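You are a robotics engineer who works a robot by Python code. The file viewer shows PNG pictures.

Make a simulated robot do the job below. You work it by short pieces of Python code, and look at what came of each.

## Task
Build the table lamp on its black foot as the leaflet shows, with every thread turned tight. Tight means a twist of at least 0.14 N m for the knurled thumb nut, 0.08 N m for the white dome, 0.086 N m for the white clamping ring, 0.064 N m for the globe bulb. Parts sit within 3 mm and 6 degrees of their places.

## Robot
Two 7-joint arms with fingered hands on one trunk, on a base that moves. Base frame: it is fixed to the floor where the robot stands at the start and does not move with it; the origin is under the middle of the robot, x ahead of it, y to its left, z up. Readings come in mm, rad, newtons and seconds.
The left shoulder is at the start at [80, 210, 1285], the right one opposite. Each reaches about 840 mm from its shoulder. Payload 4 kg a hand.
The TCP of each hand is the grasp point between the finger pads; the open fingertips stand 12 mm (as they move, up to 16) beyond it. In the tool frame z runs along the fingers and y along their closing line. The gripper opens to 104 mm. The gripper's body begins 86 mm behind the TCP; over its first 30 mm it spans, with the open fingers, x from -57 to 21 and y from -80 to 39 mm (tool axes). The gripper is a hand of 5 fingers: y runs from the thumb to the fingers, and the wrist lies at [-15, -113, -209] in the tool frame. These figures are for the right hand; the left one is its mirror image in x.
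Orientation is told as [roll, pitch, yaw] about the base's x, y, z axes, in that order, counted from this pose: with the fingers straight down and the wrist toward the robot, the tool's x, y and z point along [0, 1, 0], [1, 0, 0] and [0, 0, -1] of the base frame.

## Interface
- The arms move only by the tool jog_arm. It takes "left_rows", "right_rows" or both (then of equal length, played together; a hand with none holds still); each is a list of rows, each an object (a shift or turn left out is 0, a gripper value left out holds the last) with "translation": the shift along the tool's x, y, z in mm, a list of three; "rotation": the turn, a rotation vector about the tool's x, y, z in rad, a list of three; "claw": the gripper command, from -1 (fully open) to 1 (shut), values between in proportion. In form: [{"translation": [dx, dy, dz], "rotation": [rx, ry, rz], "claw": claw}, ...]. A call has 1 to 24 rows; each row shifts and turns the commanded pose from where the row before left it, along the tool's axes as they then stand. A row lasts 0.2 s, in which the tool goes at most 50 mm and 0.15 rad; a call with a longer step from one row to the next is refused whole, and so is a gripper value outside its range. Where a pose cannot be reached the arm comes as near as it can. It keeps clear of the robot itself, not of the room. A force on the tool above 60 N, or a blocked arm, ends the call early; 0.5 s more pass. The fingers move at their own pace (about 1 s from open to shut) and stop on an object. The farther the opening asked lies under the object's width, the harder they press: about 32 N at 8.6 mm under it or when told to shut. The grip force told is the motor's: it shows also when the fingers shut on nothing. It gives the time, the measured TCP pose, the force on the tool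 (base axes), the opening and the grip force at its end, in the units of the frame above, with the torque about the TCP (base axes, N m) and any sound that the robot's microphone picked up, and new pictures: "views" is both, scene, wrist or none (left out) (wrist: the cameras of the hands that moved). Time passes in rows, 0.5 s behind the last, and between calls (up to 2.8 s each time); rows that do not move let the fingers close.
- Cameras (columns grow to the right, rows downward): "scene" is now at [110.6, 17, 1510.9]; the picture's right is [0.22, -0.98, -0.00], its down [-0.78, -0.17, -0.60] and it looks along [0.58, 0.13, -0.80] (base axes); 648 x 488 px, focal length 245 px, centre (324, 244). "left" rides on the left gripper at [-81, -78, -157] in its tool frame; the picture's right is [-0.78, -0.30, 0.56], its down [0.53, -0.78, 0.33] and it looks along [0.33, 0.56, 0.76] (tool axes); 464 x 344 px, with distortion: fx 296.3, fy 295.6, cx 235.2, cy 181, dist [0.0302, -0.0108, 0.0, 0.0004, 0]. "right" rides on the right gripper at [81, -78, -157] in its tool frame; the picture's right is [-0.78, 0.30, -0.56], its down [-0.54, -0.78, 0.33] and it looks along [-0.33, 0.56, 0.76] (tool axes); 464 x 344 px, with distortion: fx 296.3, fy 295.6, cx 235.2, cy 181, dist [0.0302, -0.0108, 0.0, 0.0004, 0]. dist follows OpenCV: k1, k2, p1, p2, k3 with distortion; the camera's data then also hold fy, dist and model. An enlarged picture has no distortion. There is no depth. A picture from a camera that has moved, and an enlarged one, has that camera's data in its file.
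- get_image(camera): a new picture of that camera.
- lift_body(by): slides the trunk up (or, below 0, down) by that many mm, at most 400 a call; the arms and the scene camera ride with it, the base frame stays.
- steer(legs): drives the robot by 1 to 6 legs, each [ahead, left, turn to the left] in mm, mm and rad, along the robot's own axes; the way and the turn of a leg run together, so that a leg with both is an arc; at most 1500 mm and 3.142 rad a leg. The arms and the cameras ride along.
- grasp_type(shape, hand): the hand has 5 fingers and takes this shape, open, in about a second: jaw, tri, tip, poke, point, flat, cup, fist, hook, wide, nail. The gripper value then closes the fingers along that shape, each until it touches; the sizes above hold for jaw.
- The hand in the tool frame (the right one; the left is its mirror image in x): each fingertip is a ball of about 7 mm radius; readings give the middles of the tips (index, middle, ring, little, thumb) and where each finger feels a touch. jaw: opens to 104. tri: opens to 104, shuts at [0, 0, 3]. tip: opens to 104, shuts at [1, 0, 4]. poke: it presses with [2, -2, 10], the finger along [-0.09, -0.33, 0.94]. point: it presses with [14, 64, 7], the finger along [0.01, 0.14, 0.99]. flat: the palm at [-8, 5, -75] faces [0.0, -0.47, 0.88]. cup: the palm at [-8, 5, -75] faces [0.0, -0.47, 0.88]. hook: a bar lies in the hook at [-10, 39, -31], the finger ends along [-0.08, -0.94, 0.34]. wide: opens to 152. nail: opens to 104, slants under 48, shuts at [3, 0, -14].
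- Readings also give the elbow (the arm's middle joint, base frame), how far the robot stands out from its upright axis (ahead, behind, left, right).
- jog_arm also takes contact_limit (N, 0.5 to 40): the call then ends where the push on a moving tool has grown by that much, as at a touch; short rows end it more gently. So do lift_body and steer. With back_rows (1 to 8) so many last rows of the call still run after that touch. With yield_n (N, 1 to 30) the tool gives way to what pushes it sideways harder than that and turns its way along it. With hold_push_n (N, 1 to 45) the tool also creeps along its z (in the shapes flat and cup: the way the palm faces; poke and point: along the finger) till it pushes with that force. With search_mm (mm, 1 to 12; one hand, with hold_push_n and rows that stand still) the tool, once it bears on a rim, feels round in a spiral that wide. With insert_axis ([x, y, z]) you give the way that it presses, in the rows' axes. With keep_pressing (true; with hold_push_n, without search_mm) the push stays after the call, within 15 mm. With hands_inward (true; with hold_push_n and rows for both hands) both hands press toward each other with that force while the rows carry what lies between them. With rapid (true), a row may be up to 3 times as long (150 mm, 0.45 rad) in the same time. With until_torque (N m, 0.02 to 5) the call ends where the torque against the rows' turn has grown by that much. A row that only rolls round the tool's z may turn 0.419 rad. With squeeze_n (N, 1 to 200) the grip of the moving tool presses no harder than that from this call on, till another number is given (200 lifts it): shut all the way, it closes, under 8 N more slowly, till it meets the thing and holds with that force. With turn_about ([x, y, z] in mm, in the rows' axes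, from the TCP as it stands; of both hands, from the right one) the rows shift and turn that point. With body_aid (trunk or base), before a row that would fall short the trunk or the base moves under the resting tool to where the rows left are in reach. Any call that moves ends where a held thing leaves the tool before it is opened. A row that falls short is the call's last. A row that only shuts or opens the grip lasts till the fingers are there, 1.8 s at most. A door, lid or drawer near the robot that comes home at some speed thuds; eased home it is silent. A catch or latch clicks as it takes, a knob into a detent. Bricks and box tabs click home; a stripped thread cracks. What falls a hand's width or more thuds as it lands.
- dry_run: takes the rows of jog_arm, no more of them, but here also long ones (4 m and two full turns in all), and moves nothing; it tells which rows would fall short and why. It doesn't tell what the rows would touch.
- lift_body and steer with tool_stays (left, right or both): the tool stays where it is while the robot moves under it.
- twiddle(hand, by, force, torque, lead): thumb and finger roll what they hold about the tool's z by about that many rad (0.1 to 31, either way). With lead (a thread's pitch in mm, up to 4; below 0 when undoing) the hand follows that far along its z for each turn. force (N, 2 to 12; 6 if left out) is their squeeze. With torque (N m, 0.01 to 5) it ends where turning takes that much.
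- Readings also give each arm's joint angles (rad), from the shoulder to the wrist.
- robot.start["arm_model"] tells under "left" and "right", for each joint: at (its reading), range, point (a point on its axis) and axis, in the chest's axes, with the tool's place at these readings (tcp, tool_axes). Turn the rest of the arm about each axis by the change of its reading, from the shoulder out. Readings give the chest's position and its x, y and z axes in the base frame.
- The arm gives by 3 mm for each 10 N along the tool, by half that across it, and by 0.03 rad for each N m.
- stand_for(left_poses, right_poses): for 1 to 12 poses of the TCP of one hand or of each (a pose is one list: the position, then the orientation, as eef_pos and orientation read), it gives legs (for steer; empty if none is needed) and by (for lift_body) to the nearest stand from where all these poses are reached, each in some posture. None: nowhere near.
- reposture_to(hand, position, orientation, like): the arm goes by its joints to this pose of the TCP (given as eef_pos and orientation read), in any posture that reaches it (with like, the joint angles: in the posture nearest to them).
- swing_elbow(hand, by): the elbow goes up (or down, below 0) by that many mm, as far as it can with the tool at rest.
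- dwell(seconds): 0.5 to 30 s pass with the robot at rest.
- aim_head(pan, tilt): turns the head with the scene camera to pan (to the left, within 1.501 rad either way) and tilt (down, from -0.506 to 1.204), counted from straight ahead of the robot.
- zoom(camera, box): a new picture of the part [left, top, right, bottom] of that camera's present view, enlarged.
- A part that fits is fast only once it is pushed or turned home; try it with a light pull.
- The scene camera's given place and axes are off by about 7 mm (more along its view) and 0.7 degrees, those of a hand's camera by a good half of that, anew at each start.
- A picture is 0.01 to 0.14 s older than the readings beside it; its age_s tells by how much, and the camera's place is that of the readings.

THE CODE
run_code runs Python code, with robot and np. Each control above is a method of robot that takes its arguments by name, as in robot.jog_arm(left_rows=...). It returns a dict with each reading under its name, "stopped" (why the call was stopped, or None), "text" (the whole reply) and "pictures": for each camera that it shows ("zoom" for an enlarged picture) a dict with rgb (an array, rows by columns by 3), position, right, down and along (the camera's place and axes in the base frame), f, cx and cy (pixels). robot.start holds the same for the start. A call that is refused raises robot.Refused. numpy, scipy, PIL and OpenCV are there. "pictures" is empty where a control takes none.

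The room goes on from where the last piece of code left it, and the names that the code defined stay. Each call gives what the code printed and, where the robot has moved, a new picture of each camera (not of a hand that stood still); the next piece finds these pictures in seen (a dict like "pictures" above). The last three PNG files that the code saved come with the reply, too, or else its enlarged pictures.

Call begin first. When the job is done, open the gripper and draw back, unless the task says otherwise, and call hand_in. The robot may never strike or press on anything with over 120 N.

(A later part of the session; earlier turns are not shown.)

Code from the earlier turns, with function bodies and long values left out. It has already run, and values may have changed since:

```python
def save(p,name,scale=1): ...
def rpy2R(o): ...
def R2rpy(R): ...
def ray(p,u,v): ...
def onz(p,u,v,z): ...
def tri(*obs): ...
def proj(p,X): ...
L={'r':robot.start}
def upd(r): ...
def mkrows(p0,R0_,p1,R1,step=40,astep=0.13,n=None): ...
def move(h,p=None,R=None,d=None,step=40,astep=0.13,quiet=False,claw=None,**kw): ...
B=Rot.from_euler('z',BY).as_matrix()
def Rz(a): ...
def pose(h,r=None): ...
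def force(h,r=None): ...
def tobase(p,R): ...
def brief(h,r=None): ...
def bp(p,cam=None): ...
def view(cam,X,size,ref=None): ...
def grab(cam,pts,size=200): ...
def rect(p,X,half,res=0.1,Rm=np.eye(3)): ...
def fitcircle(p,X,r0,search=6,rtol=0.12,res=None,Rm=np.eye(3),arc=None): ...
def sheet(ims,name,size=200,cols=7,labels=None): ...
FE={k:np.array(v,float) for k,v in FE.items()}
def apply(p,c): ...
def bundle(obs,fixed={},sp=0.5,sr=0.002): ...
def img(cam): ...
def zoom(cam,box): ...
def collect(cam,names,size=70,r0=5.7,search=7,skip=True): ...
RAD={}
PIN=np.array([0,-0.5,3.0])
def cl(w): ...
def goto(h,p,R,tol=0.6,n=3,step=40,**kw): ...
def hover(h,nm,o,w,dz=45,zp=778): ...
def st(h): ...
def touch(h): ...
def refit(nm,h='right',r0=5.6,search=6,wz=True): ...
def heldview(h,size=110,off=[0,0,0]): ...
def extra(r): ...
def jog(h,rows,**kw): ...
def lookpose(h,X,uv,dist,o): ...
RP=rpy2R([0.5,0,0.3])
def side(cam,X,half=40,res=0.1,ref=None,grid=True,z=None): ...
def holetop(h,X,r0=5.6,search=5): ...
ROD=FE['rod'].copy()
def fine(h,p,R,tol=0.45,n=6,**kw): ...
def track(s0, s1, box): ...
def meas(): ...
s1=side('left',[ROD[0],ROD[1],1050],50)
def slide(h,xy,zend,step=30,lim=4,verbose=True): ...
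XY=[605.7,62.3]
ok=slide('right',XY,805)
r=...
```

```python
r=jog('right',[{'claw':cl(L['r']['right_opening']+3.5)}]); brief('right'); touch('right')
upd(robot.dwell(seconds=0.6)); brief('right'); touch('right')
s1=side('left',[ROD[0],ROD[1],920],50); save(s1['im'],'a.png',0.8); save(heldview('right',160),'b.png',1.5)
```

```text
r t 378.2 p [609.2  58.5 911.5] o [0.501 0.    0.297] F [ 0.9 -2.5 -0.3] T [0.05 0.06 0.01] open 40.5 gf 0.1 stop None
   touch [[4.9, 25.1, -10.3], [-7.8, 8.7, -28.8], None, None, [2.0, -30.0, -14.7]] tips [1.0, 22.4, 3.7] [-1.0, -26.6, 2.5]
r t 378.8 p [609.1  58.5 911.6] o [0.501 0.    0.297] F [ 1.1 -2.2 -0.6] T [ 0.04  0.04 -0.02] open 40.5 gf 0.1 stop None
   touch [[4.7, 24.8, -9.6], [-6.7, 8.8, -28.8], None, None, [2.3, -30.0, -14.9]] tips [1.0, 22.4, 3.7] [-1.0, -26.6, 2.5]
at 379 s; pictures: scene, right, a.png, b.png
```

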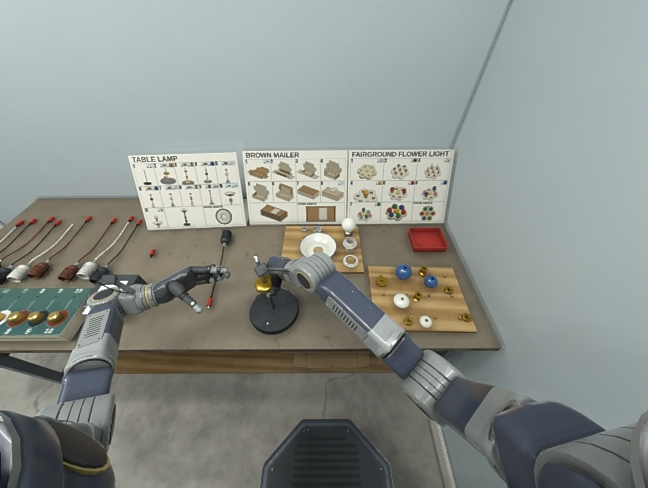

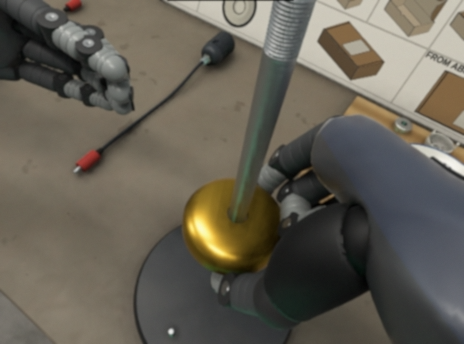

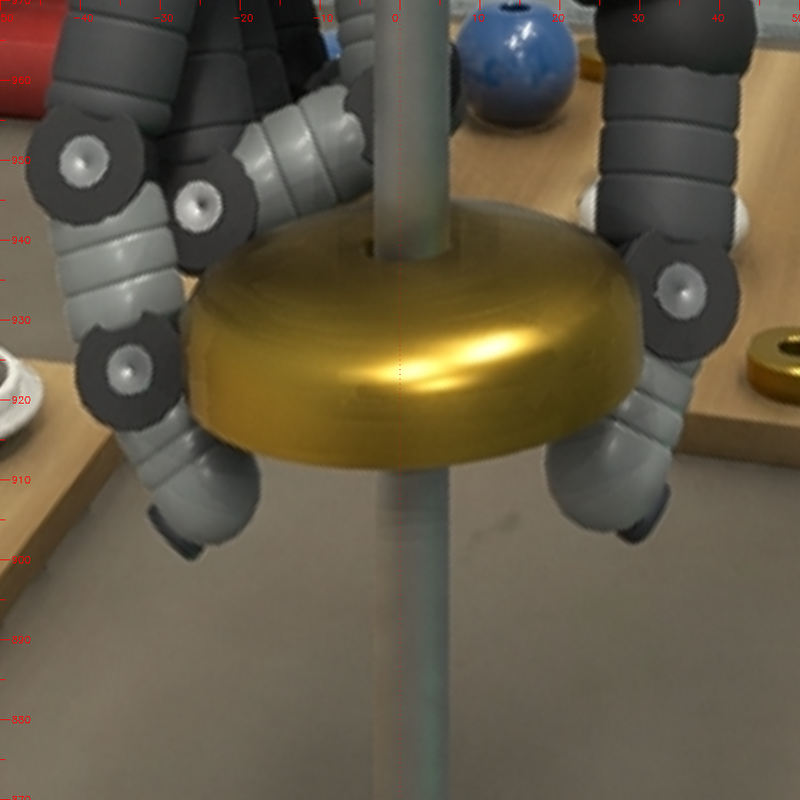

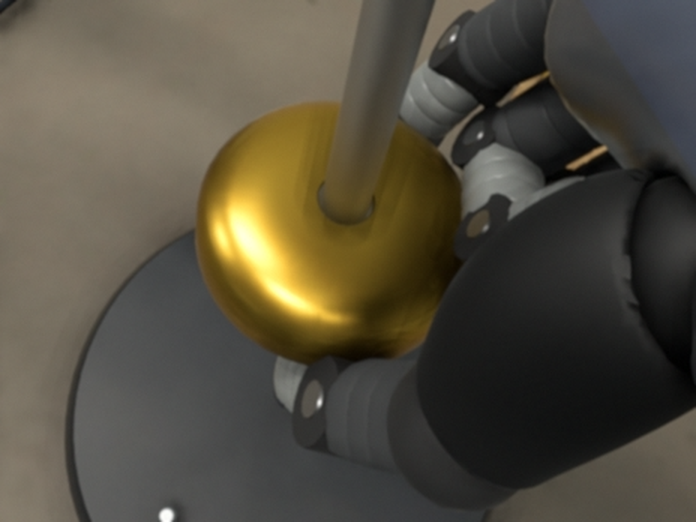

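```python
r=jog('right',[{'claw':cl(46)}]); brief('right'); touch('right')
r=move('right',d=[-1.5,1.5,-6],step=2,contact_limit=3); touch('right')
for i in range(2):
    r=move('right',d=[0,0,-12],step=3,contact_limit=3); touch('right')
s1=side('left',[ROD[0],ROD[1],890],50); save(s1['im'],'a.png',0.8); save(heldview('right',160),'b.png',1.5)
```

```text
r t 379.9 p [610.2  58.2 912.5] o [0.501 0.    0.297] F [ 1.8 -0.9  0.5] T [-0.02  0.01  0.01] open 44.5 gf 0.1 stop None
   touch [None, [-7.1, 9.0, -29.3], None, None, None] tips [-0.2, 25.9, 2.8] [-1.4, -31.1, 2.1]
r t 381.1 p [609.6  60.3 911.3] o [0.501 0.    0.299] F [ 0.7 -0.2 -0.6] T [0.   0.01 0.02] open 45.3 gf 0.0 stop stopped in row 2 (right hand): the force on the tool changed by as much as was asked; the commanded pose now lies on the row's line, as far along as the tool got
   touch [[3.3, 26.0, -7.4], [-9.3, 9.7, -28.0], None, None, [2.7, -30.2, -13.2]] tips [-0.2, 25.9, 2.8] [-1.4, -31.1, 2.1]
r t 382.6 p [608.3  60.9 906.2] o [ 0.501 -0.002  0.299] F [-0.6 -0.7 -0.7] T [ 0.05 -0.04  0.  ] open 43.7 gf 0.1 stop stopped in row 4 (right hand): the force on the tool changed by as much as was asked; the commanded pose now lies on the row's line, as far along as the tool got
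   touch [[4.4, 25.0, -9.5], None, None, None, [1.5, -30.1, -14.4]] tips [0.9, 24.6, 3.5] [-1.2, -30.2, 2.7]
r t 383.9 p [608.7  60.1 900.2] o [0.501 0.    0.297] F [ 0.  -1.4 -0.3] T [-0.01 -0.02 -0.04] open 44.8 gf 0.0 stop stopped in row 4 (right hand): the force on the tool changed by as much as was asked; the commanded pose now lies on the row's line, as far along as the tool got
   touch [[4.7, 25.7, -8.9], [-8.6, 8.8, -30.0], None, None, [1.9, -31.0, -13.2]] tips [1.2, 25.9, 2.8] [-1.9, -31.0, 1.5]
at 384 s; pictures: scene, right, a.png, b.png
```

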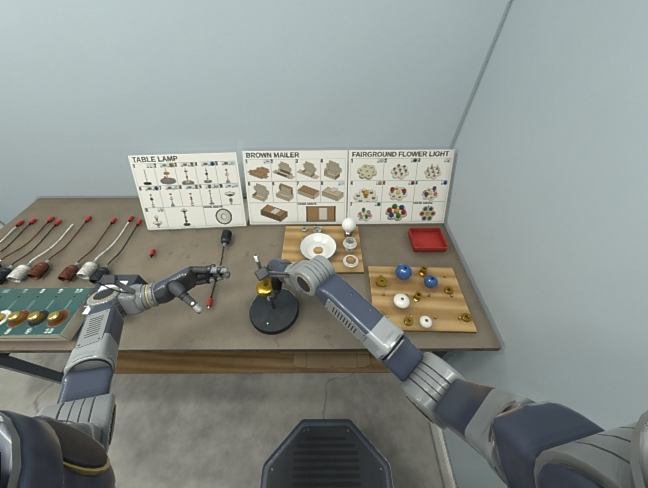

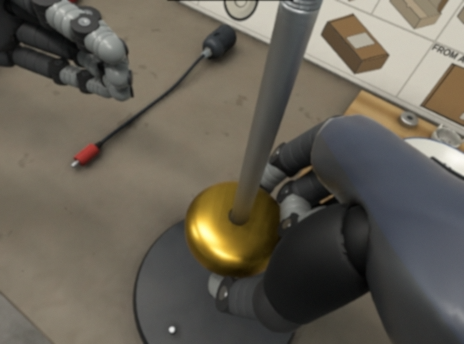

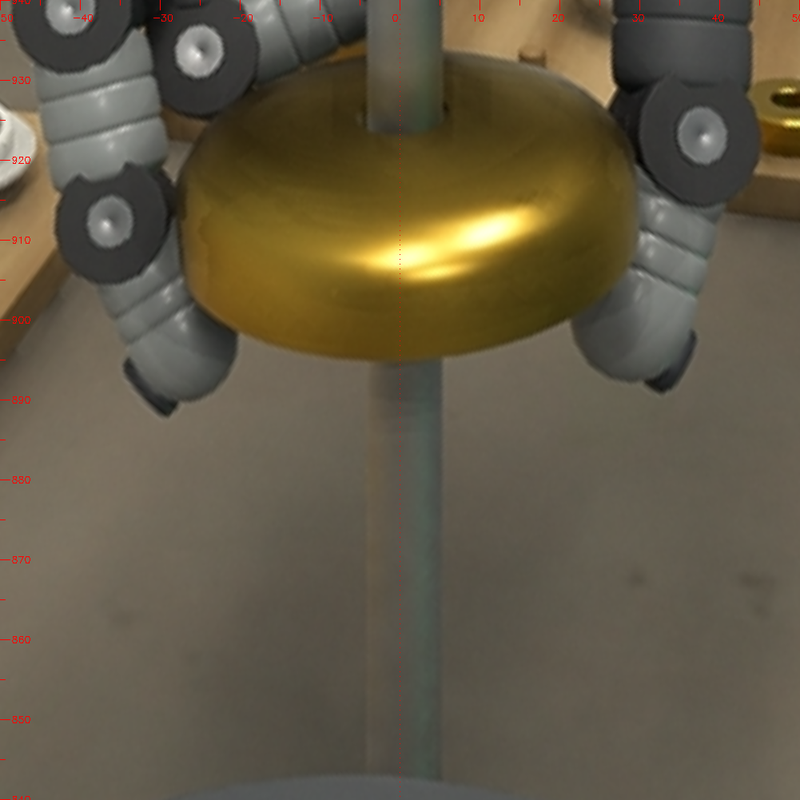

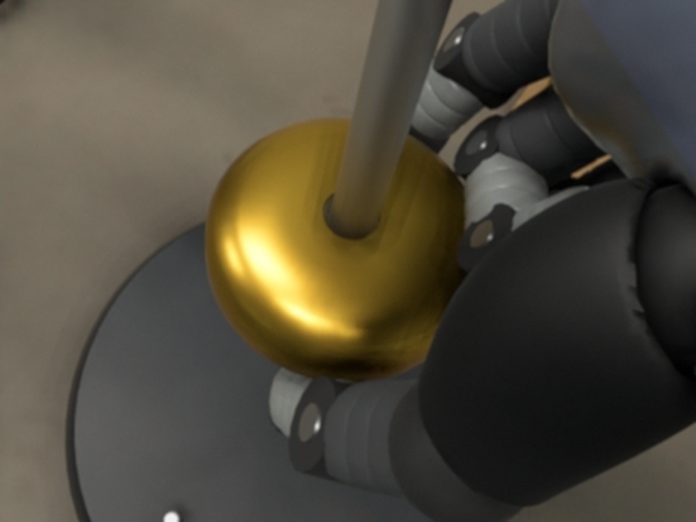

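```python
r=move('right',d=[-1.5,1.0,2],step=2,quiet=True)
r=jog('right',[{'claw':cl(52)},{},{}]); brief('right'); touch('right')
s1=side('left',[ROD[0],ROD[1],900],50); save(s1['im'],'a.png',0.8); save(heldview('right',160),'b.png',1.5)
```

```text
r t 386.1 p [605.8  62.1 900.7] o [ 0.501 -0.002  0.297] F [-0.9 -0.3 -0.2] T [ 0.    0.03 -0.01] open 54.5 gf 0.1 stop None
   touch [None, None, None, None, [0.0, -28.3, 4.2]] tips [0.5, 33.8, 4.2] [0.5, -37.1, 3.4]
at 386 s; pictures: scene, right, a.png, b.png
```

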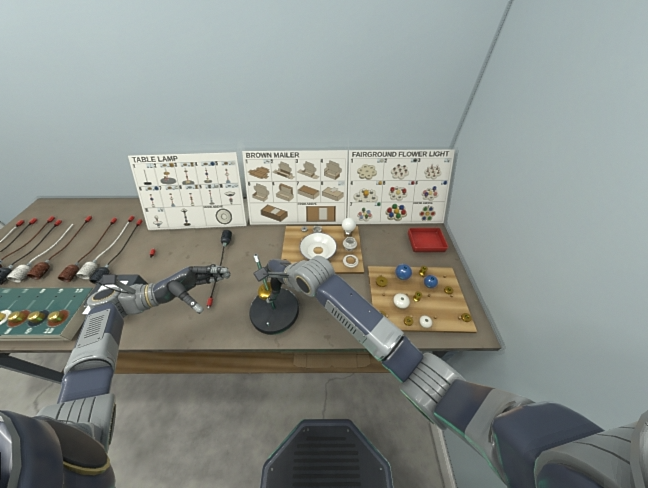

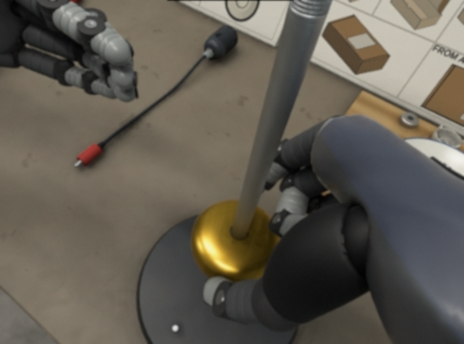

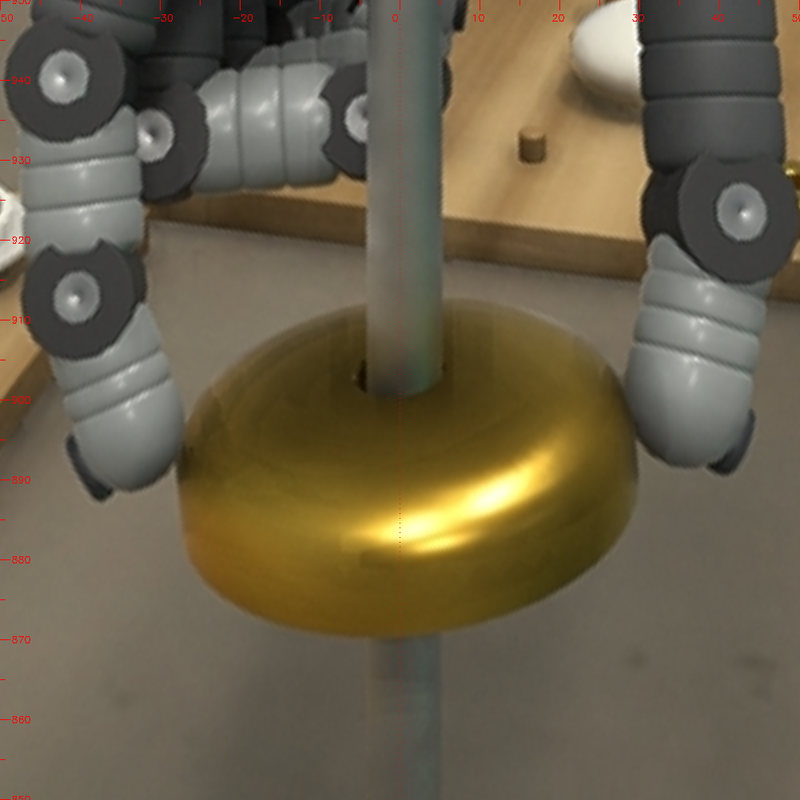

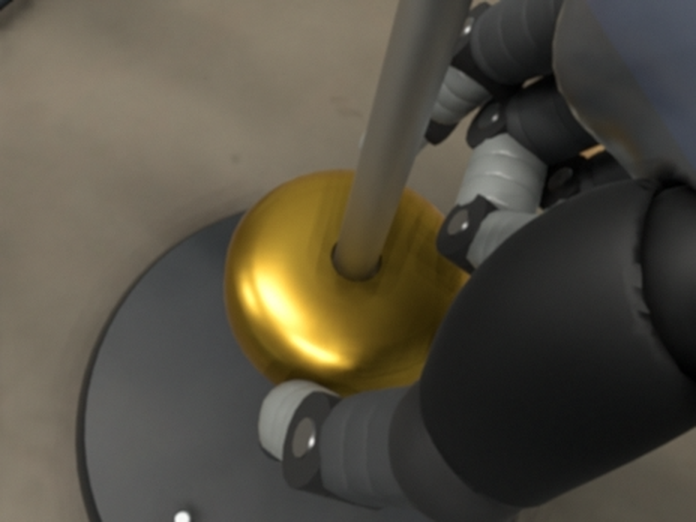

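```python
r=jog('right',[{'claw':1}],squeeze_n=5); brief('right'); touch('right')
for i in range(4):
    r=move('right',d=[0,0,-25],step=5,contact_limit=4); touch('right')
    if r['stopped'] or r['right_opening']<48: break
save(view('scene',[ROD[0],ROD[1],800],200),'a.png',1.3); save(heldview('right',160),'b.png',1.5)
```

```text
r t 387.2 p [605.8  62.  900.7] o [ 0.5   -0.002  0.297] F [-2.  -0.4  0. ] T [ 0.03 -0.03 -0.01] open 50.0 gf 4.6 stop None
   touch [[-1.0, 27.6, 6.3], None, None, None, [0.7, -28.9, 2.8]] tips [-0.1, 31.1, 4.1] [-0.3, -34.8, 2.8]
r t 389.2 p [606.2  62.  879.4] o [ 0.502 -0.003  0.297] F [-0.   0.7  2.3] T [ 0.01 -0.04 -0.01] open 50.2 gf 4.8 stop stopped in row 5 (right hand): the force on the tool changed by as much as was asked; the commanded pose now lies on the row's line, as far along as the tool got
   touch [[-0.8, 27.5, 5.5], None, None, None, [0.2, -29.3, 3.4]] tips [-0.1, 31.1, 4.1] [-0.1, -34.2, 3.0]
at 389 s; pictures: scene, right, a.png, b.png
```

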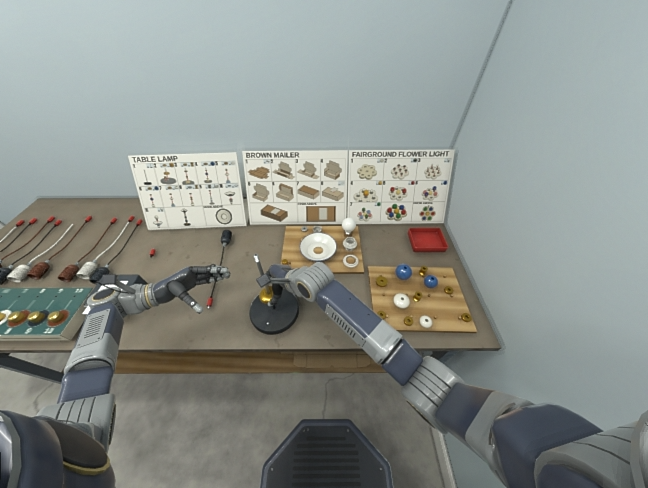

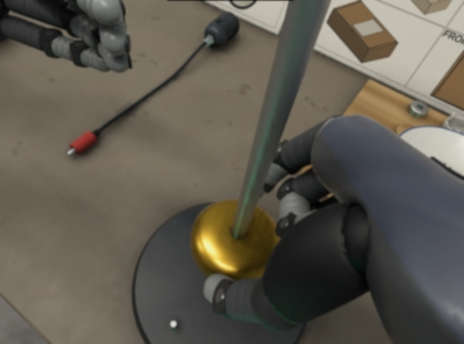

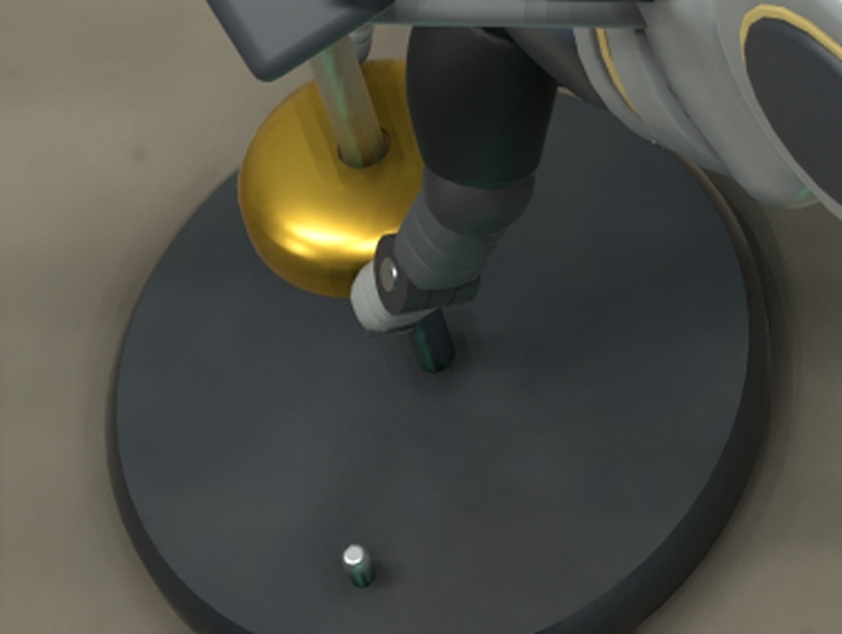

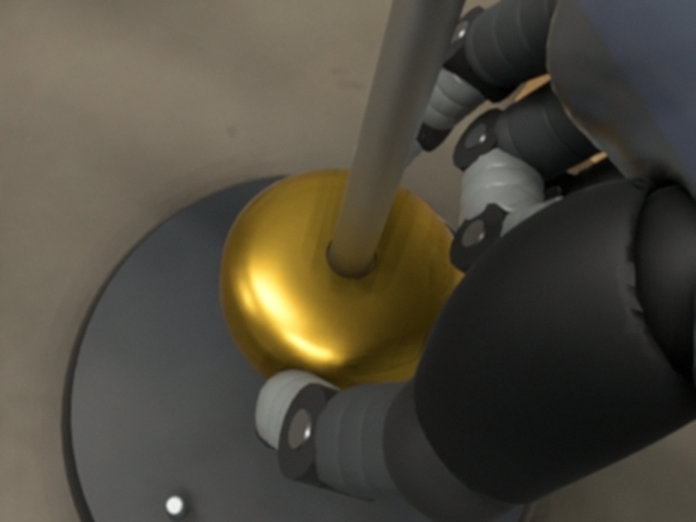

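```python
for i in range(8):
    p,_=pose('right'); F,_=force('right')
    if p[2]<790: break
    c=np.clip(0.3*F[:2]*(np.linalg.norm(F[:2])>1.2),-0.8,0.8)
    r=move('right',d=[c[0],c[1],-15],step=4,contact_limit=5); touch('right')
    if (r['stopped'] and pose('right')[0][2]<800) or r['right_opening']<46: break
save(view('scene',[ROD[0],ROD[1],800],200),'a.png',1.3); save(heldview('right',160),'b.png',1.5)
```

```text
r t 390.4 p [607.3  62.4 863.5] o [ 0.502 -0.001  0.297] F [-0.4 -0.2  1.1] T [ 0.02 -0.06  0.  ] open 49.7 gf 4.5 stop None
   touch [[-0.8, 26.9, 5.0], None, None, None, [-0.9, -29.2, 4.5]] tips [-0.1, 31.1, 4.1] [0.1, -34.5, 3.2]
r t 391.5 p [606.3  61.8 848.5] o [ 0.502 -0.001  0.299] F [-0.9  0.2  1.5] T [ 0.03  0.02 -0.01] open 50.6 gf 4.5 stop None
   touch [[-1.0, 26.3, 6.2], None, None, None, [-1.4, -29.3, 3.4]] tips [-0.5, 30.3, 3.6] [0.1, -34.5, 3.2]
r t 392.7 p [606.5  61.8 833.4] o [ 0.502 -0.001  0.297] F [-0.9 -1.3  2. ] T [ 0.02  0.   -0.03] open 50.6 gf 5.1 stop None
   touch [[-1.6, 26.3, 5.8], None, None, None, [-1.0, -29.1, 3.6]] tips [-0.5, 30.3, 3.6] [0.1, -34.5, 3.2]
r t 394.0 p [606.1  61.7 819.9] o [ 0.502 -0.001  0.297] F [-0.   0.9  1.9] T [-0.01  0.   -0.01] open 50.4 gf 4.5 stop None
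   touch [[-0.7, 25.8, 6.2], None, None, None, [-0.8, -28.8, 4.4]] tips [-0.5, 30.3, 3.6] [0.1, -34.5, 3.2]
r t 395.2 p [605.9  62.  805.7] o [ 0.502 -0.001  0.299] F [-1.7  1.6  3. ] T [ 0.03 -0.03  0.01] open 50.5 gf 5.2 stop None
   touch [[-1.4, 26.3, 5.3], None, None, None, [-0.1, -29.4, 3.9]] tips [-0.5, 30.3, 3.6] [0.1, -34.5, 3.2]
r t 396.6 p [607.2  62.2 796.6] o [ 0.502 -0.01   0.297] F [-0.1 -0.3  1.6] T [ 0.04 -0.07  0.  ] open 51.1 gf 5.9 stop stopped in row 4 (right hand): the force on the tool changed by as much as was asked; the commanded pose now lies on the row's line, as far along as the tool got
   touch [[-0.6, 27.2, 6.0], None, None, None, [-1.1, -30.0, 3.9]] tips [0.4, 30.3, 4.1] [-1.6, -35.5, 2.8]
at 397 s; pictures: scene, right, a.png, b.png
```

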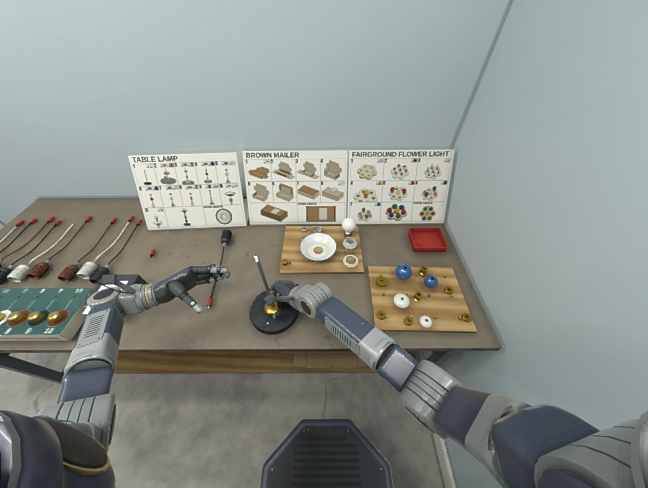

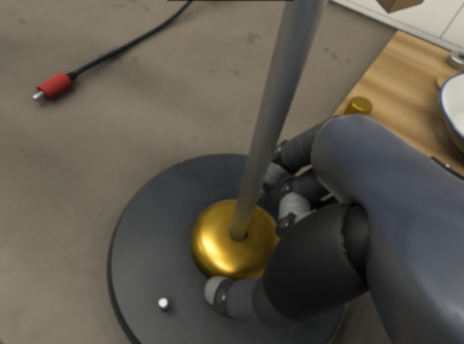

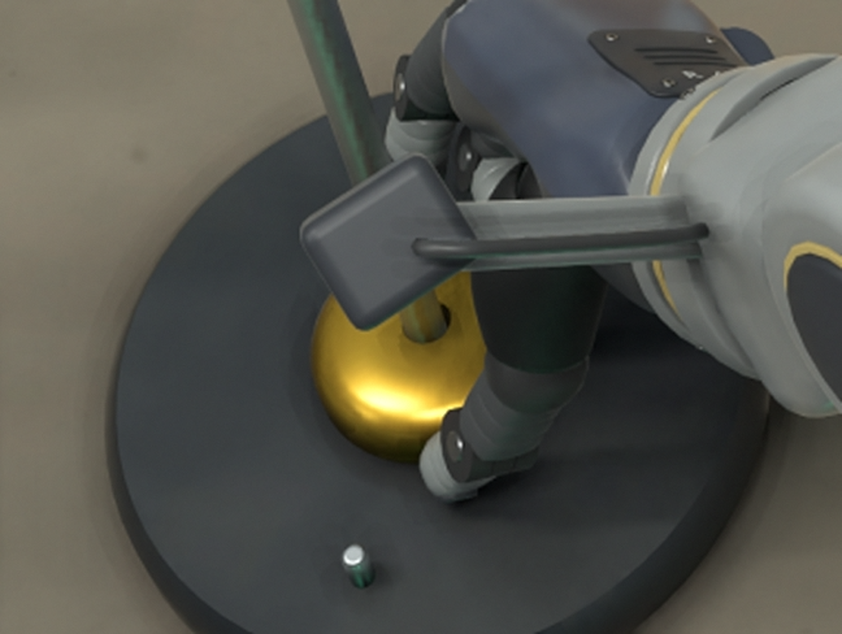

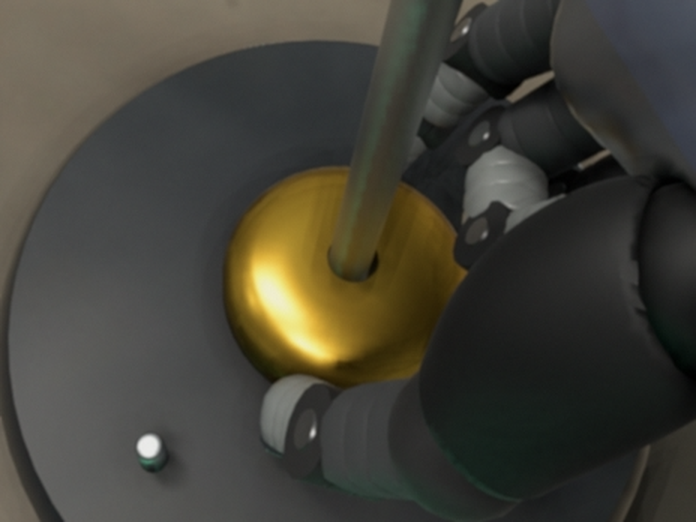

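```python
def release(h,w,up=8,out=90,up2=30):
    jog(h,[{'claw':cl(w)},{},{}]); 
    p,R=pose(h); s=R[:,2].copy(); s[2]=0; s=-s/np.linalg.norm(s)
    move(h,d=np.array([0,0,up])+s*up*0.6,step=6,contact_limit=4,quiet=True)
    r=move(h,d=s*out+[0,0,up2],step=15,contact_limit=5)
    return r
release('right',72)
move('right',p=[640,-120,860],R=RP,step=25)
def rodcheck():
    o=collect('scene',['rod'],size=100,search=5)[0]; print('rod top (scene)',(o['X']-ROD).round(2),round(o['score'],2))
rodcheck()
save(view('scene',[ROD[0],ROD[1],790],200),'a.png',1.3)
s1=side('right',[ROD[0],ROD[1],790],50); save(s1['im'],'b.png',0.8)
```

```text
r t 403.0 p [632.4 -29.1 835.7] o [ 0.505 -0.001  0.298] F [-0.5  0.3 -0.3] T [-0.04  0.02  0.01] open 77.2 gf 0.1 stop None
r t 404.8 p [ 641.4 -117.7  861.2] o [0.495 0.    0.299] F [ 0.1  0.  -0.1] T [ 0.03  0.03 -0.01] open 77.2 gf 0.0 stop None
rod top (scene) [-0.13 -0.09  0.  ] 0.95
at 405 s; pictures: scene, right, a.png, b.png
```

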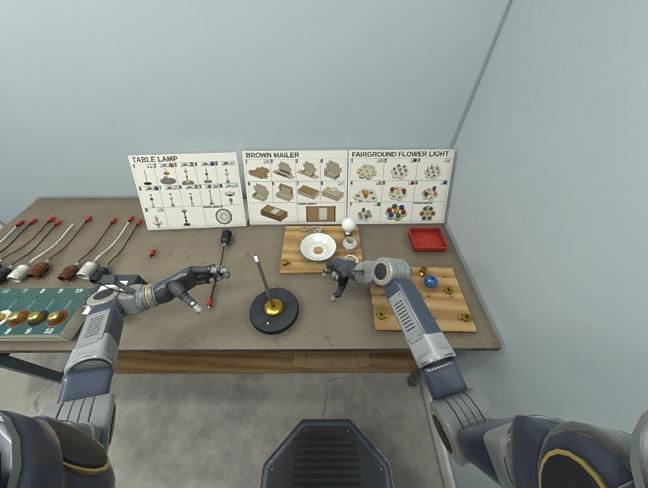

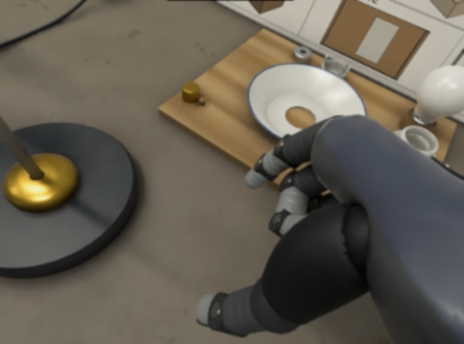

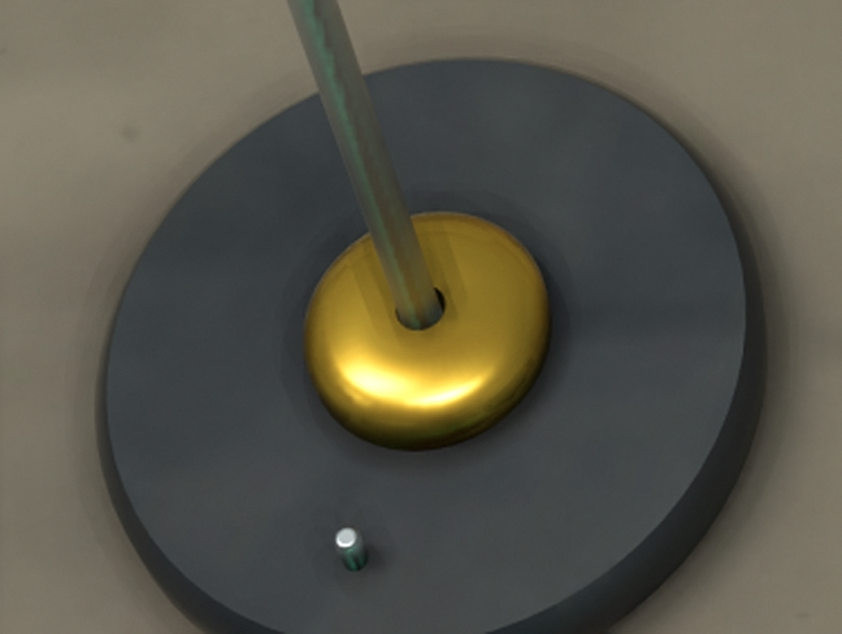

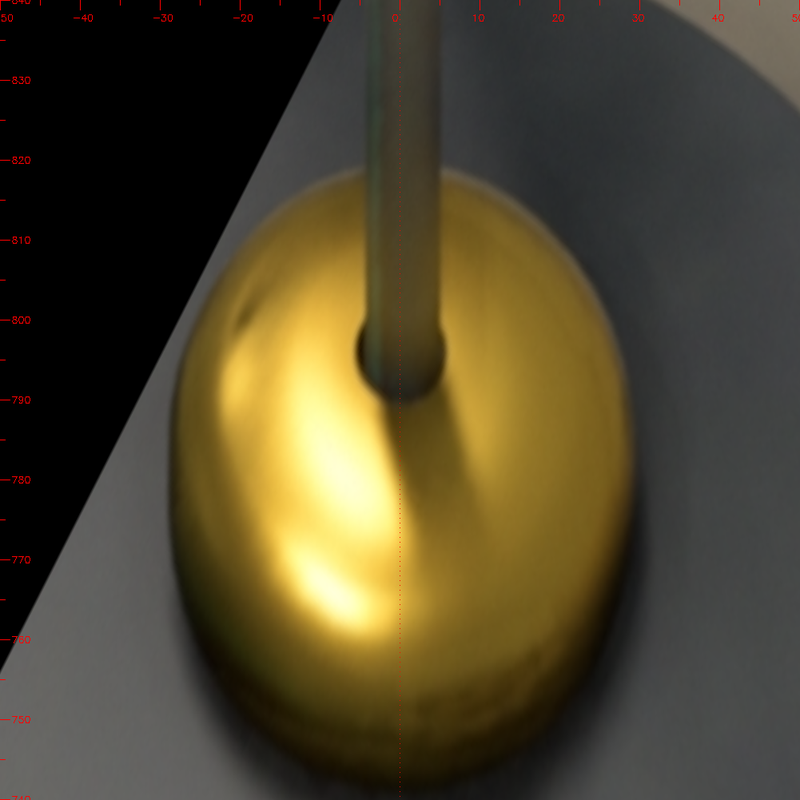

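```python
move('right',p=[620,-80,1120],R=RP,step=35,quiet=True); move('right',p=[606,62,1120],R=RP,step=35)
ims=[]
for sh in ('tip','nail'):
    upd(robot.grasp_type(shape=sh,hand='right'))
    for w in (24,46):
        jog('right',[{'claw':cl(w)}]); upd(robot.dwell(seconds=0.5)); p,R=pose('right'); print(sh,w,L['r']['right_opening'],p,L['r']['right_fingertips'])
        s1=side('left',p,45,res=0.15); s1['im'][s1['n'],::6]=(255,0,0); ims.append(s1['im'])
save(np.vstack([np.hstack(ims[:2]),np.hstack(ims[2:])]),'a.png')
```

```text
r t 408.5 p [ 607.3   65.3 1118.8] o [0.497 0.004 0.294] F [ 0.1 -0.5  0.9] T [ 0.01  0.   -0.04] open 77.2 gf 0.0 stop None
tip 24 26.0 [ 607.422   65.551 1118.7  ] [[1.5, 20.2, 4.1], [-9.4, -3.9, -47.6], [-25.1, -7.0, -54.7], [-35.0, -7.4, -62.0], [-0.3, -20.1, 3.1]]
tip 46 47.3 [ 607.381   65.46  1118.7  ] [[0.7, 30.1, 4.3], [-9.4, -3.9, -47.6], [-25.1, -7.0, -54.7], [-35.0, -7.4, -62.0], [0.4, -31.7, 3.4]]
nail 24 25.7 [ 607.381   65.46  1118.7  ] [[1.8, 20.0, -13.4], [-8.9, -4.8, -46.7], [-25.3, -6.7, -55.9], [-36.2, -7.7, -62.0], [1.9, -20.3, -14.5]]
nail 46 47.9 [ 607.381   65.46  1118.7  ] [[1.1, 31.2, -13.9], [-8.9, -4.8, -46.7], [-25.3, -6.7, -55.9], [-36.2, -7.7, -62.0], [1.2, -31.4, -15.3]]
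at 419 s; pictures: scene, right, a.png
```

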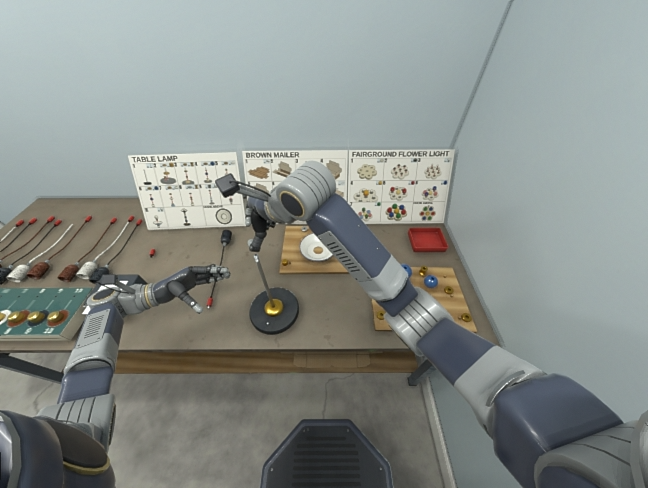

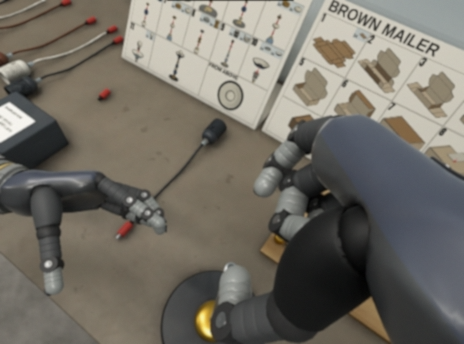

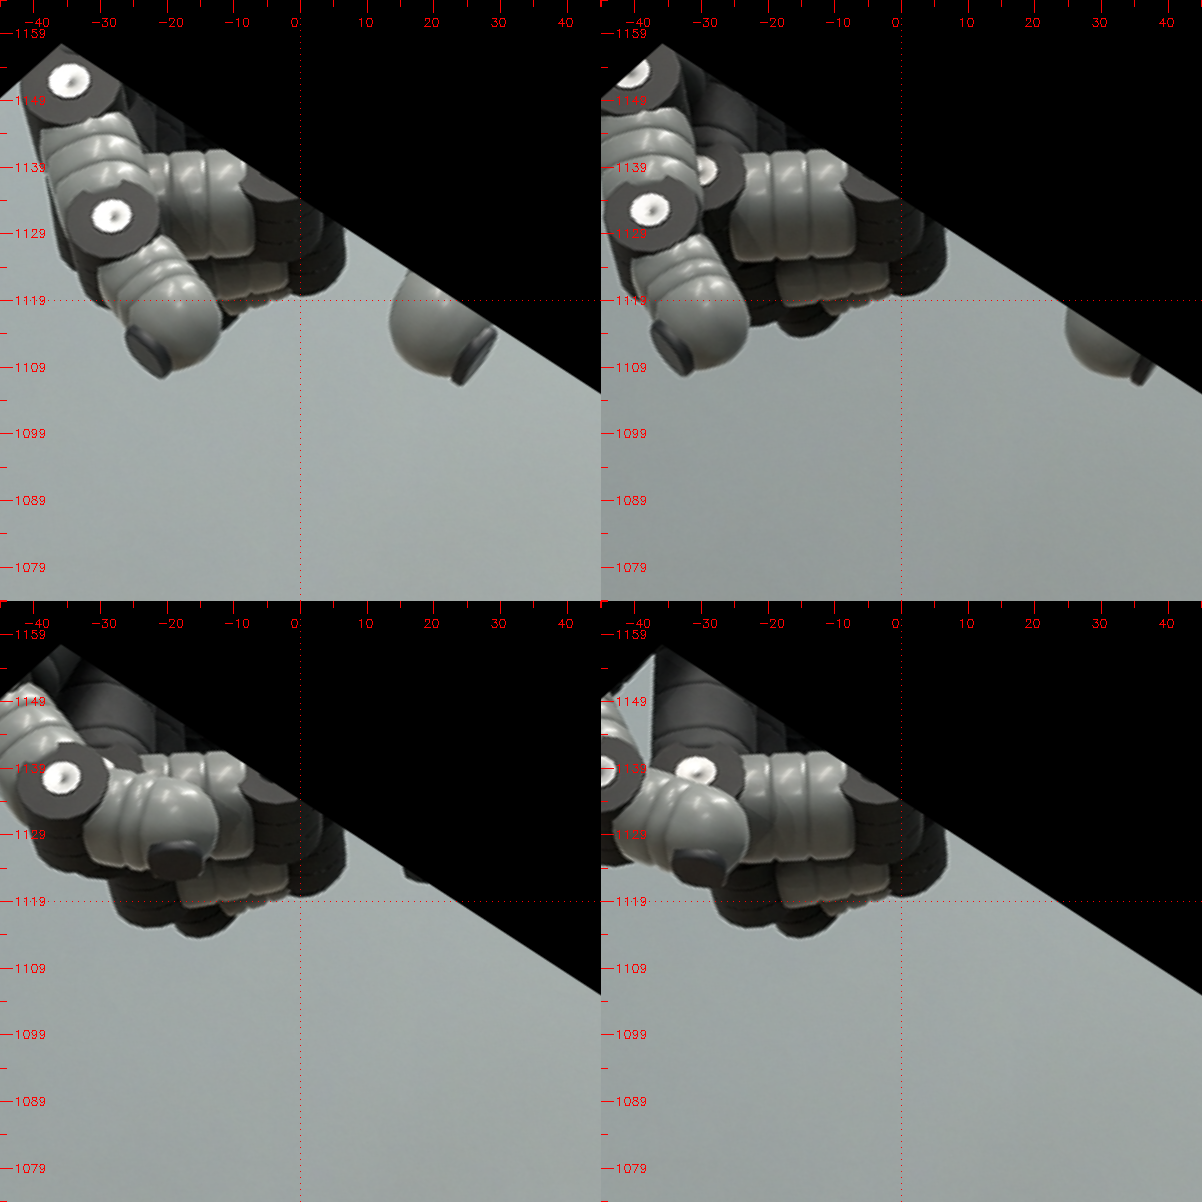

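```python
upd(robot.grasp_type(shape='tip',hand='right'))
move('right',p=[600,-120,1120],R=RP,step=35,quiet=True); move('right',p=[600,-200,980],R=[0.5,0,0],step=35)
move('left',p=[640,220,980],R=[-0.5,0,-0.3])
upd(robot.grasp_type(shape='tip',hand='left')); print(L['r']['left_fingertips'])
r=upd(robot.lift_body(by=-130,tool_stays='both')); extra(r); brief('left'); brief('right'); print(r['chest position'],B.T@r['left_elbow'],B.T@r['right_elbow'])
RK=rpy2R([-0.5,0,-0.3])
for p in ([790,200,900],[791,44,830],[791,44,782]):
    print(robot.dry_run(left_rows=mkrows(*pose('left'),p,RK,n=4))['text'].split('\n')[0])
```

```text
r t 423.3 p [ 601.4 -201.6  979. ] o [ 0.507 -0.001  0.001] F [ 0.4  0.1 -0.2] T [-0.   -0.03  0.01] open 96.9 gf 0.0 stop None
l t 425.7 p [640.5 219.3 979.9] o [-0.503 -0.004 -0.298] F [-0.  -0.3  0.7] T [0.   0.   0.01] open 103.7 gf 0.0 stop None
[[0.3, 57.7, 1.9], [8.6, -3.5, -46.3], [24.7, -7.6, -53.1], [35.8, -9.3, -57.7], [-0.1, -58.8, 1.9]]
l t 429.8 p [640.8 219.7 980.4] o [-0.503 -0.002 -0.298] F [-1.  -0.4 -0.1] T [ 0.    0.   -0.03] open 97.7 gf 0.0 stop None
r t 429.8 p [ 601.1 -201.6  978.6] o [0.504 0.    0.001] F [-0.3  0.8  0. ] T [-0.02 -0.04  0.  ] open 96.9 gf 0.1 stop None
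[149.7, -39.7, 1155.9] [ 294.864  356.757 1015.3  ] [ 339.227 -376.267  899.7  ]
every row is in reach
every row is in reach
every row is in reach
at 431 s; pictures: scene, right, left
```

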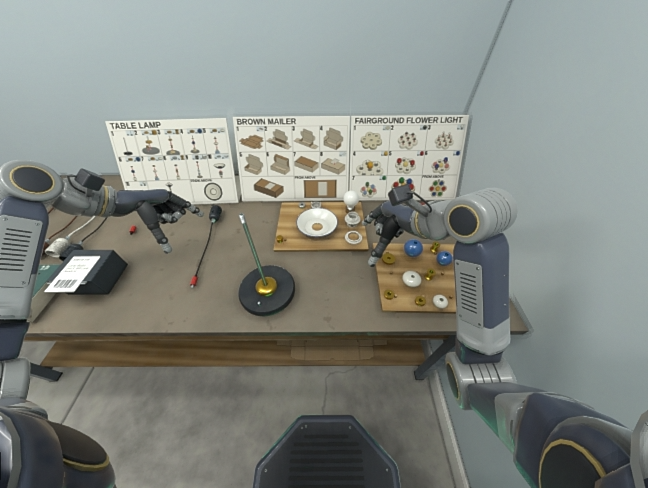

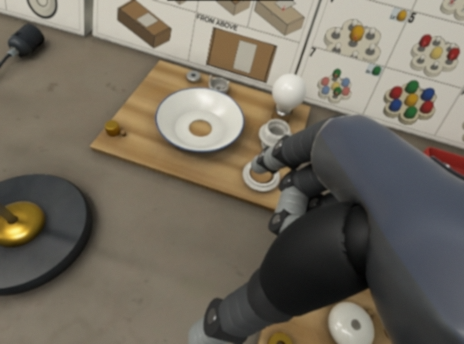

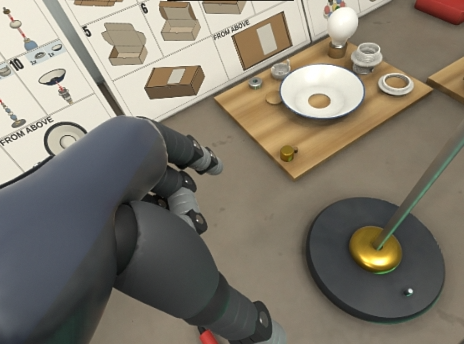

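```python
LAMPTOP=[1055.]
def segd(a,b,c,d):
    t=np.linspace(0,1,25)[:,None]; P=a+t*(b-a); Q=c+t*(d-c)
    return np.sqrt(((P[:,None]-Q[None])**2).sum(2)).min()
def clear(h,p=None,R=None,el=None):
    if p is None: p,R=pose(h)
    el=B.T@np.array(L['r'][h+'_elbow']) if el is None else el
    m=np.array([1 if h=='right' else -1,1,1.])
    W=p+R@(m*[-15,-113,-209]); C_=p+R@(m*[84,-84,-166]); Fl=p+R@(m*[-15,-75,-160]); Pm=p+R@(m*[-15,-15,-100])
    a=np.array([ROD[0],ROD[1],780]); b=np.array([ROD[0],ROD[1],LAMPTOP[0]])
    print('   clr rod: forearm %.0f wrist %.0f cam %.0f palm %.0f | elbow'%(segd(el,W,a,b)-55,segd(W,Fl,a,b)-55,segd(C_,Fl,a,b)-30,segd(Pm,Fl,a,b)-45),el.round(0),'wrist',W.round(0),'q',np.round(L['r'][h+'_joint angles'],2))
jog('left',[{'claw':cl(34)}])
move('left',p=[790,200,900],R=RK); clear('left')
move('left',p=[791,100,850],R=RK,step=25); clear('left')
RAD['knob']=9.6
p,R=hover('left','knob',[-0.5,0,-0.3],34,dz=30,zp=780); clear('left')
refit('knob','left',r0=9.6)
save(view('left',FE['knob'],110),'b.png',1.5); save(view('scene',FE['knob'],150),'a.png',1.3)
```

```text
l t 437.5 p [789.7 196.6 900.6] o [-0.499  0.005 -0.301] F [-0.4 -0.1  0.3] T [0.   0.   0.04] open 32.3 gf 0.0 stop None
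   clr rod: forearm 199 wrist 224 cam 168 palm 227 | elbow [ 420.  290. 1052.] wrist [ 716.  338. 1077.] q [ 0.63  1.26 -0.88  0.53  1.54 -1.26 -0.45]
l t 439.3 p [789.5 101.  850.8] o [-0.495 -0.005 -0.3  ] F [-0.5  0.3  0.7] T [-0.01  0.04 -0.02] open 32.3 gf 0.0 stop None
   clr rod: forearm 132 wrist 146 cam 94 palm 156 | elbow [ 413.  263. 1007.] wrist [ 714.  242. 1027.] q [ 0.57  1.1  -0.96  0.74  1.46 -1.08 -0.27]
l t 443.0 p [792.6  46.4 813.6] o [-0.505 -0.008 -0.297] F [ 0.  -0.1  0.3] T [-0.    0.01  0.03] open 32.3 gf 0.0 stop None
   clr rod: forearm 88 wrist 112 cam 78 palm 123 | elbow [416. 240. 996.] wrist [717. 189. 988.] q [ 0.48  1.04 -0.99  0.72  1.45 -0.96 -0.24]
   knob left [2.  0.3 0. ] r 9.74 sc 0.91
   knob scene [ 0.3 -0.1  0. ] r 9.29 sc 0.72
at 448 s; pictures: scene, left, b.png, a.png
```

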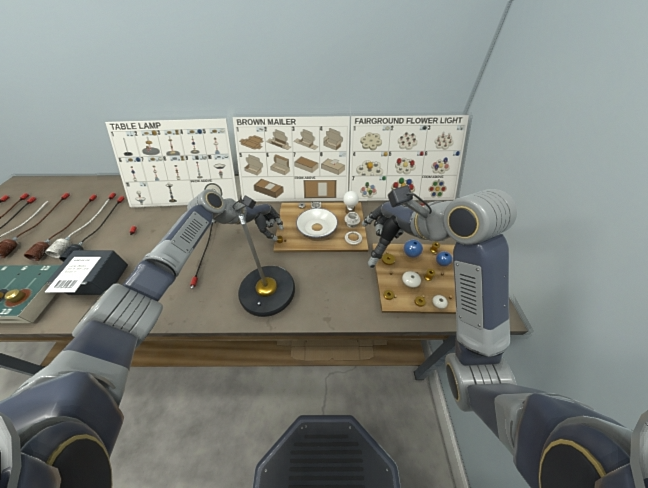

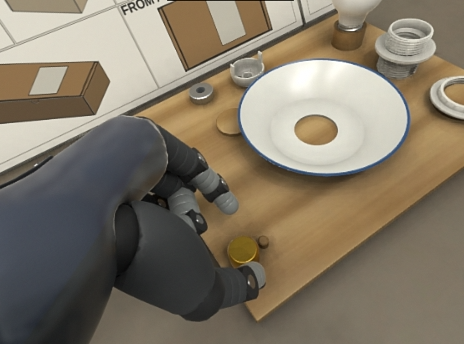

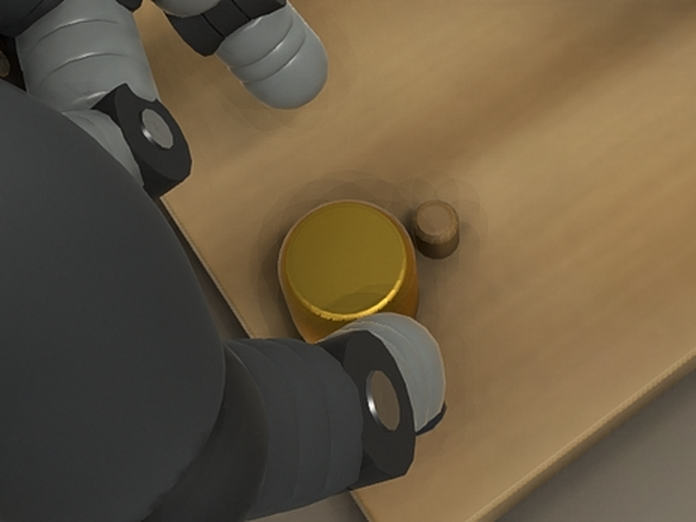

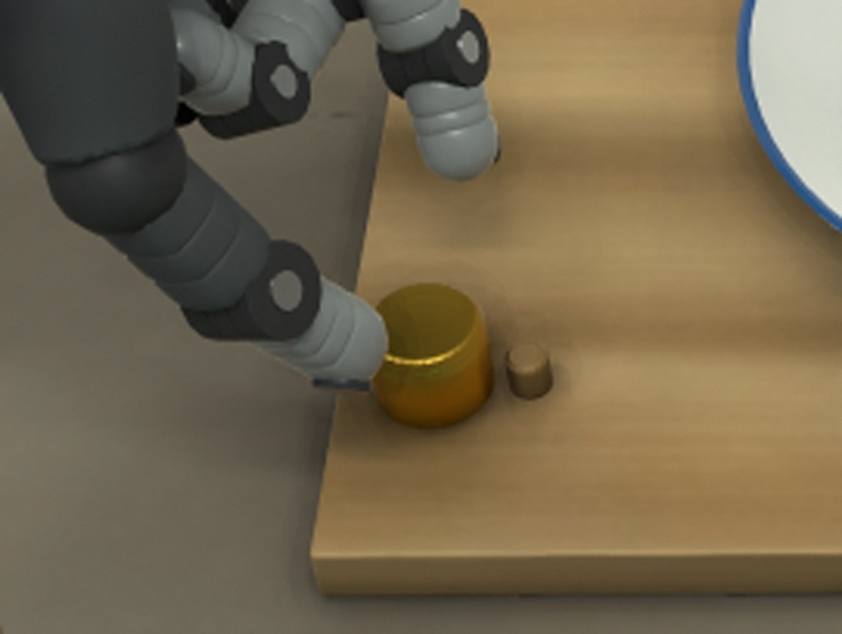

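```python
def down_to(h,nm,zp,r0=5.6,search=6,lim=3,maxoff=3.5):
    f=collect(h,[nm],search=search,skip=False,r0=r0)[0]
    off=f['X']-FE[nm]; print('   seen',nm,off.round(1),'r %.2f sc %.2f'%(f['r'],f['score']))
    if f['score']<0.7 or np.linalg.norm(off)>maxoff:
        print('   NOT AS EXPECTED'); return False
    p,R=pose(h); d=np.array([f['X'][0],f['X'][1],zp])-(p+R@PIN)
    move(h,d=[d[0],d[1],-3],quiet=True)
    r=move(h,d=[0,0,d[2]+3],step=4,contact_limit=lim); touch(h)
    p,R=pose(h); print('   pinch',(p+R@PIN).round(1))
    return True
def close_lift(h,sq,up=10,**kw):
    r=jog(h,[{'claw':1}],squeeze_n=sq,**kw); brief(h); touch(h)
    r=jog(h,[{},{},{}]); G=pose(h)
    r=move(h,d=[0,0,up],step=4); touch(h)
    upd(robot.dwell(seconds=1.5)); brief(h)
    return G
if down_to('left','knob',781.5,r0=9.6):
    G=close_lift('left',8,up=15)
save(heldview('left',90),'b.png',1.5); save(view('scene',FE['knob'],150),'a.png',1.3)
```

```text
seen knob [0.8 0.2 0. ] r 9.71 sc 0.91
l t 454.4 p [795.5  46.3 784.5] o [-0.504 -0.003 -0.295] F [-0.5  0.3  1.2] T [ 0.02  0.05 -0.04] open 32.7 gf 0.0 stop None
   touch [None, None, None, None, [4.5, -27.9, 12.4]] tips [0.0, 24.0, 3.8] [0.2, -26.2, 2.7]
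   pinch [794.6  45.  781.9]
l t 456.3 p [794.1  47.1 783.6] o [-0.502 -0.001 -0.295] F [-1.1 -0.4  0.5] T [-0.02  0.02 -0.01] open 17.6 gf 3.7 stop None
   touch [[-1.3, 8.6, 3.9], None, None, None, [-0.9, -14.0, 3.6]] tips [-0.7, 14.0, 4.9] [-0.9, -17.5, 2.4]
l t 458.9 p [795.5  46.1 799.4] o [-0.502 -0.003 -0.295] F [-0.6  0.4 -0.2] T [-0.01  0.   -0.01] open 17.5 gf 3.6 stop None
   touch [[-1.4, 8.9, 4.0], None, None, None, [-2.3, -12.1, 3.0]] tips [-0.7, 14.0, 4.9] [-0.9, -17.5, 2.4]
l t 460.7 p [795.5  45.8 799.4] o [-0.502 -0.003 -0.295] F [ 0.6 -0.9 -0.4] T [ 0.01 -0.02 -0.01] open 17.3 gf 3.5 stop None
at 463 s; pictures: scene, left, b.png, a.png
```

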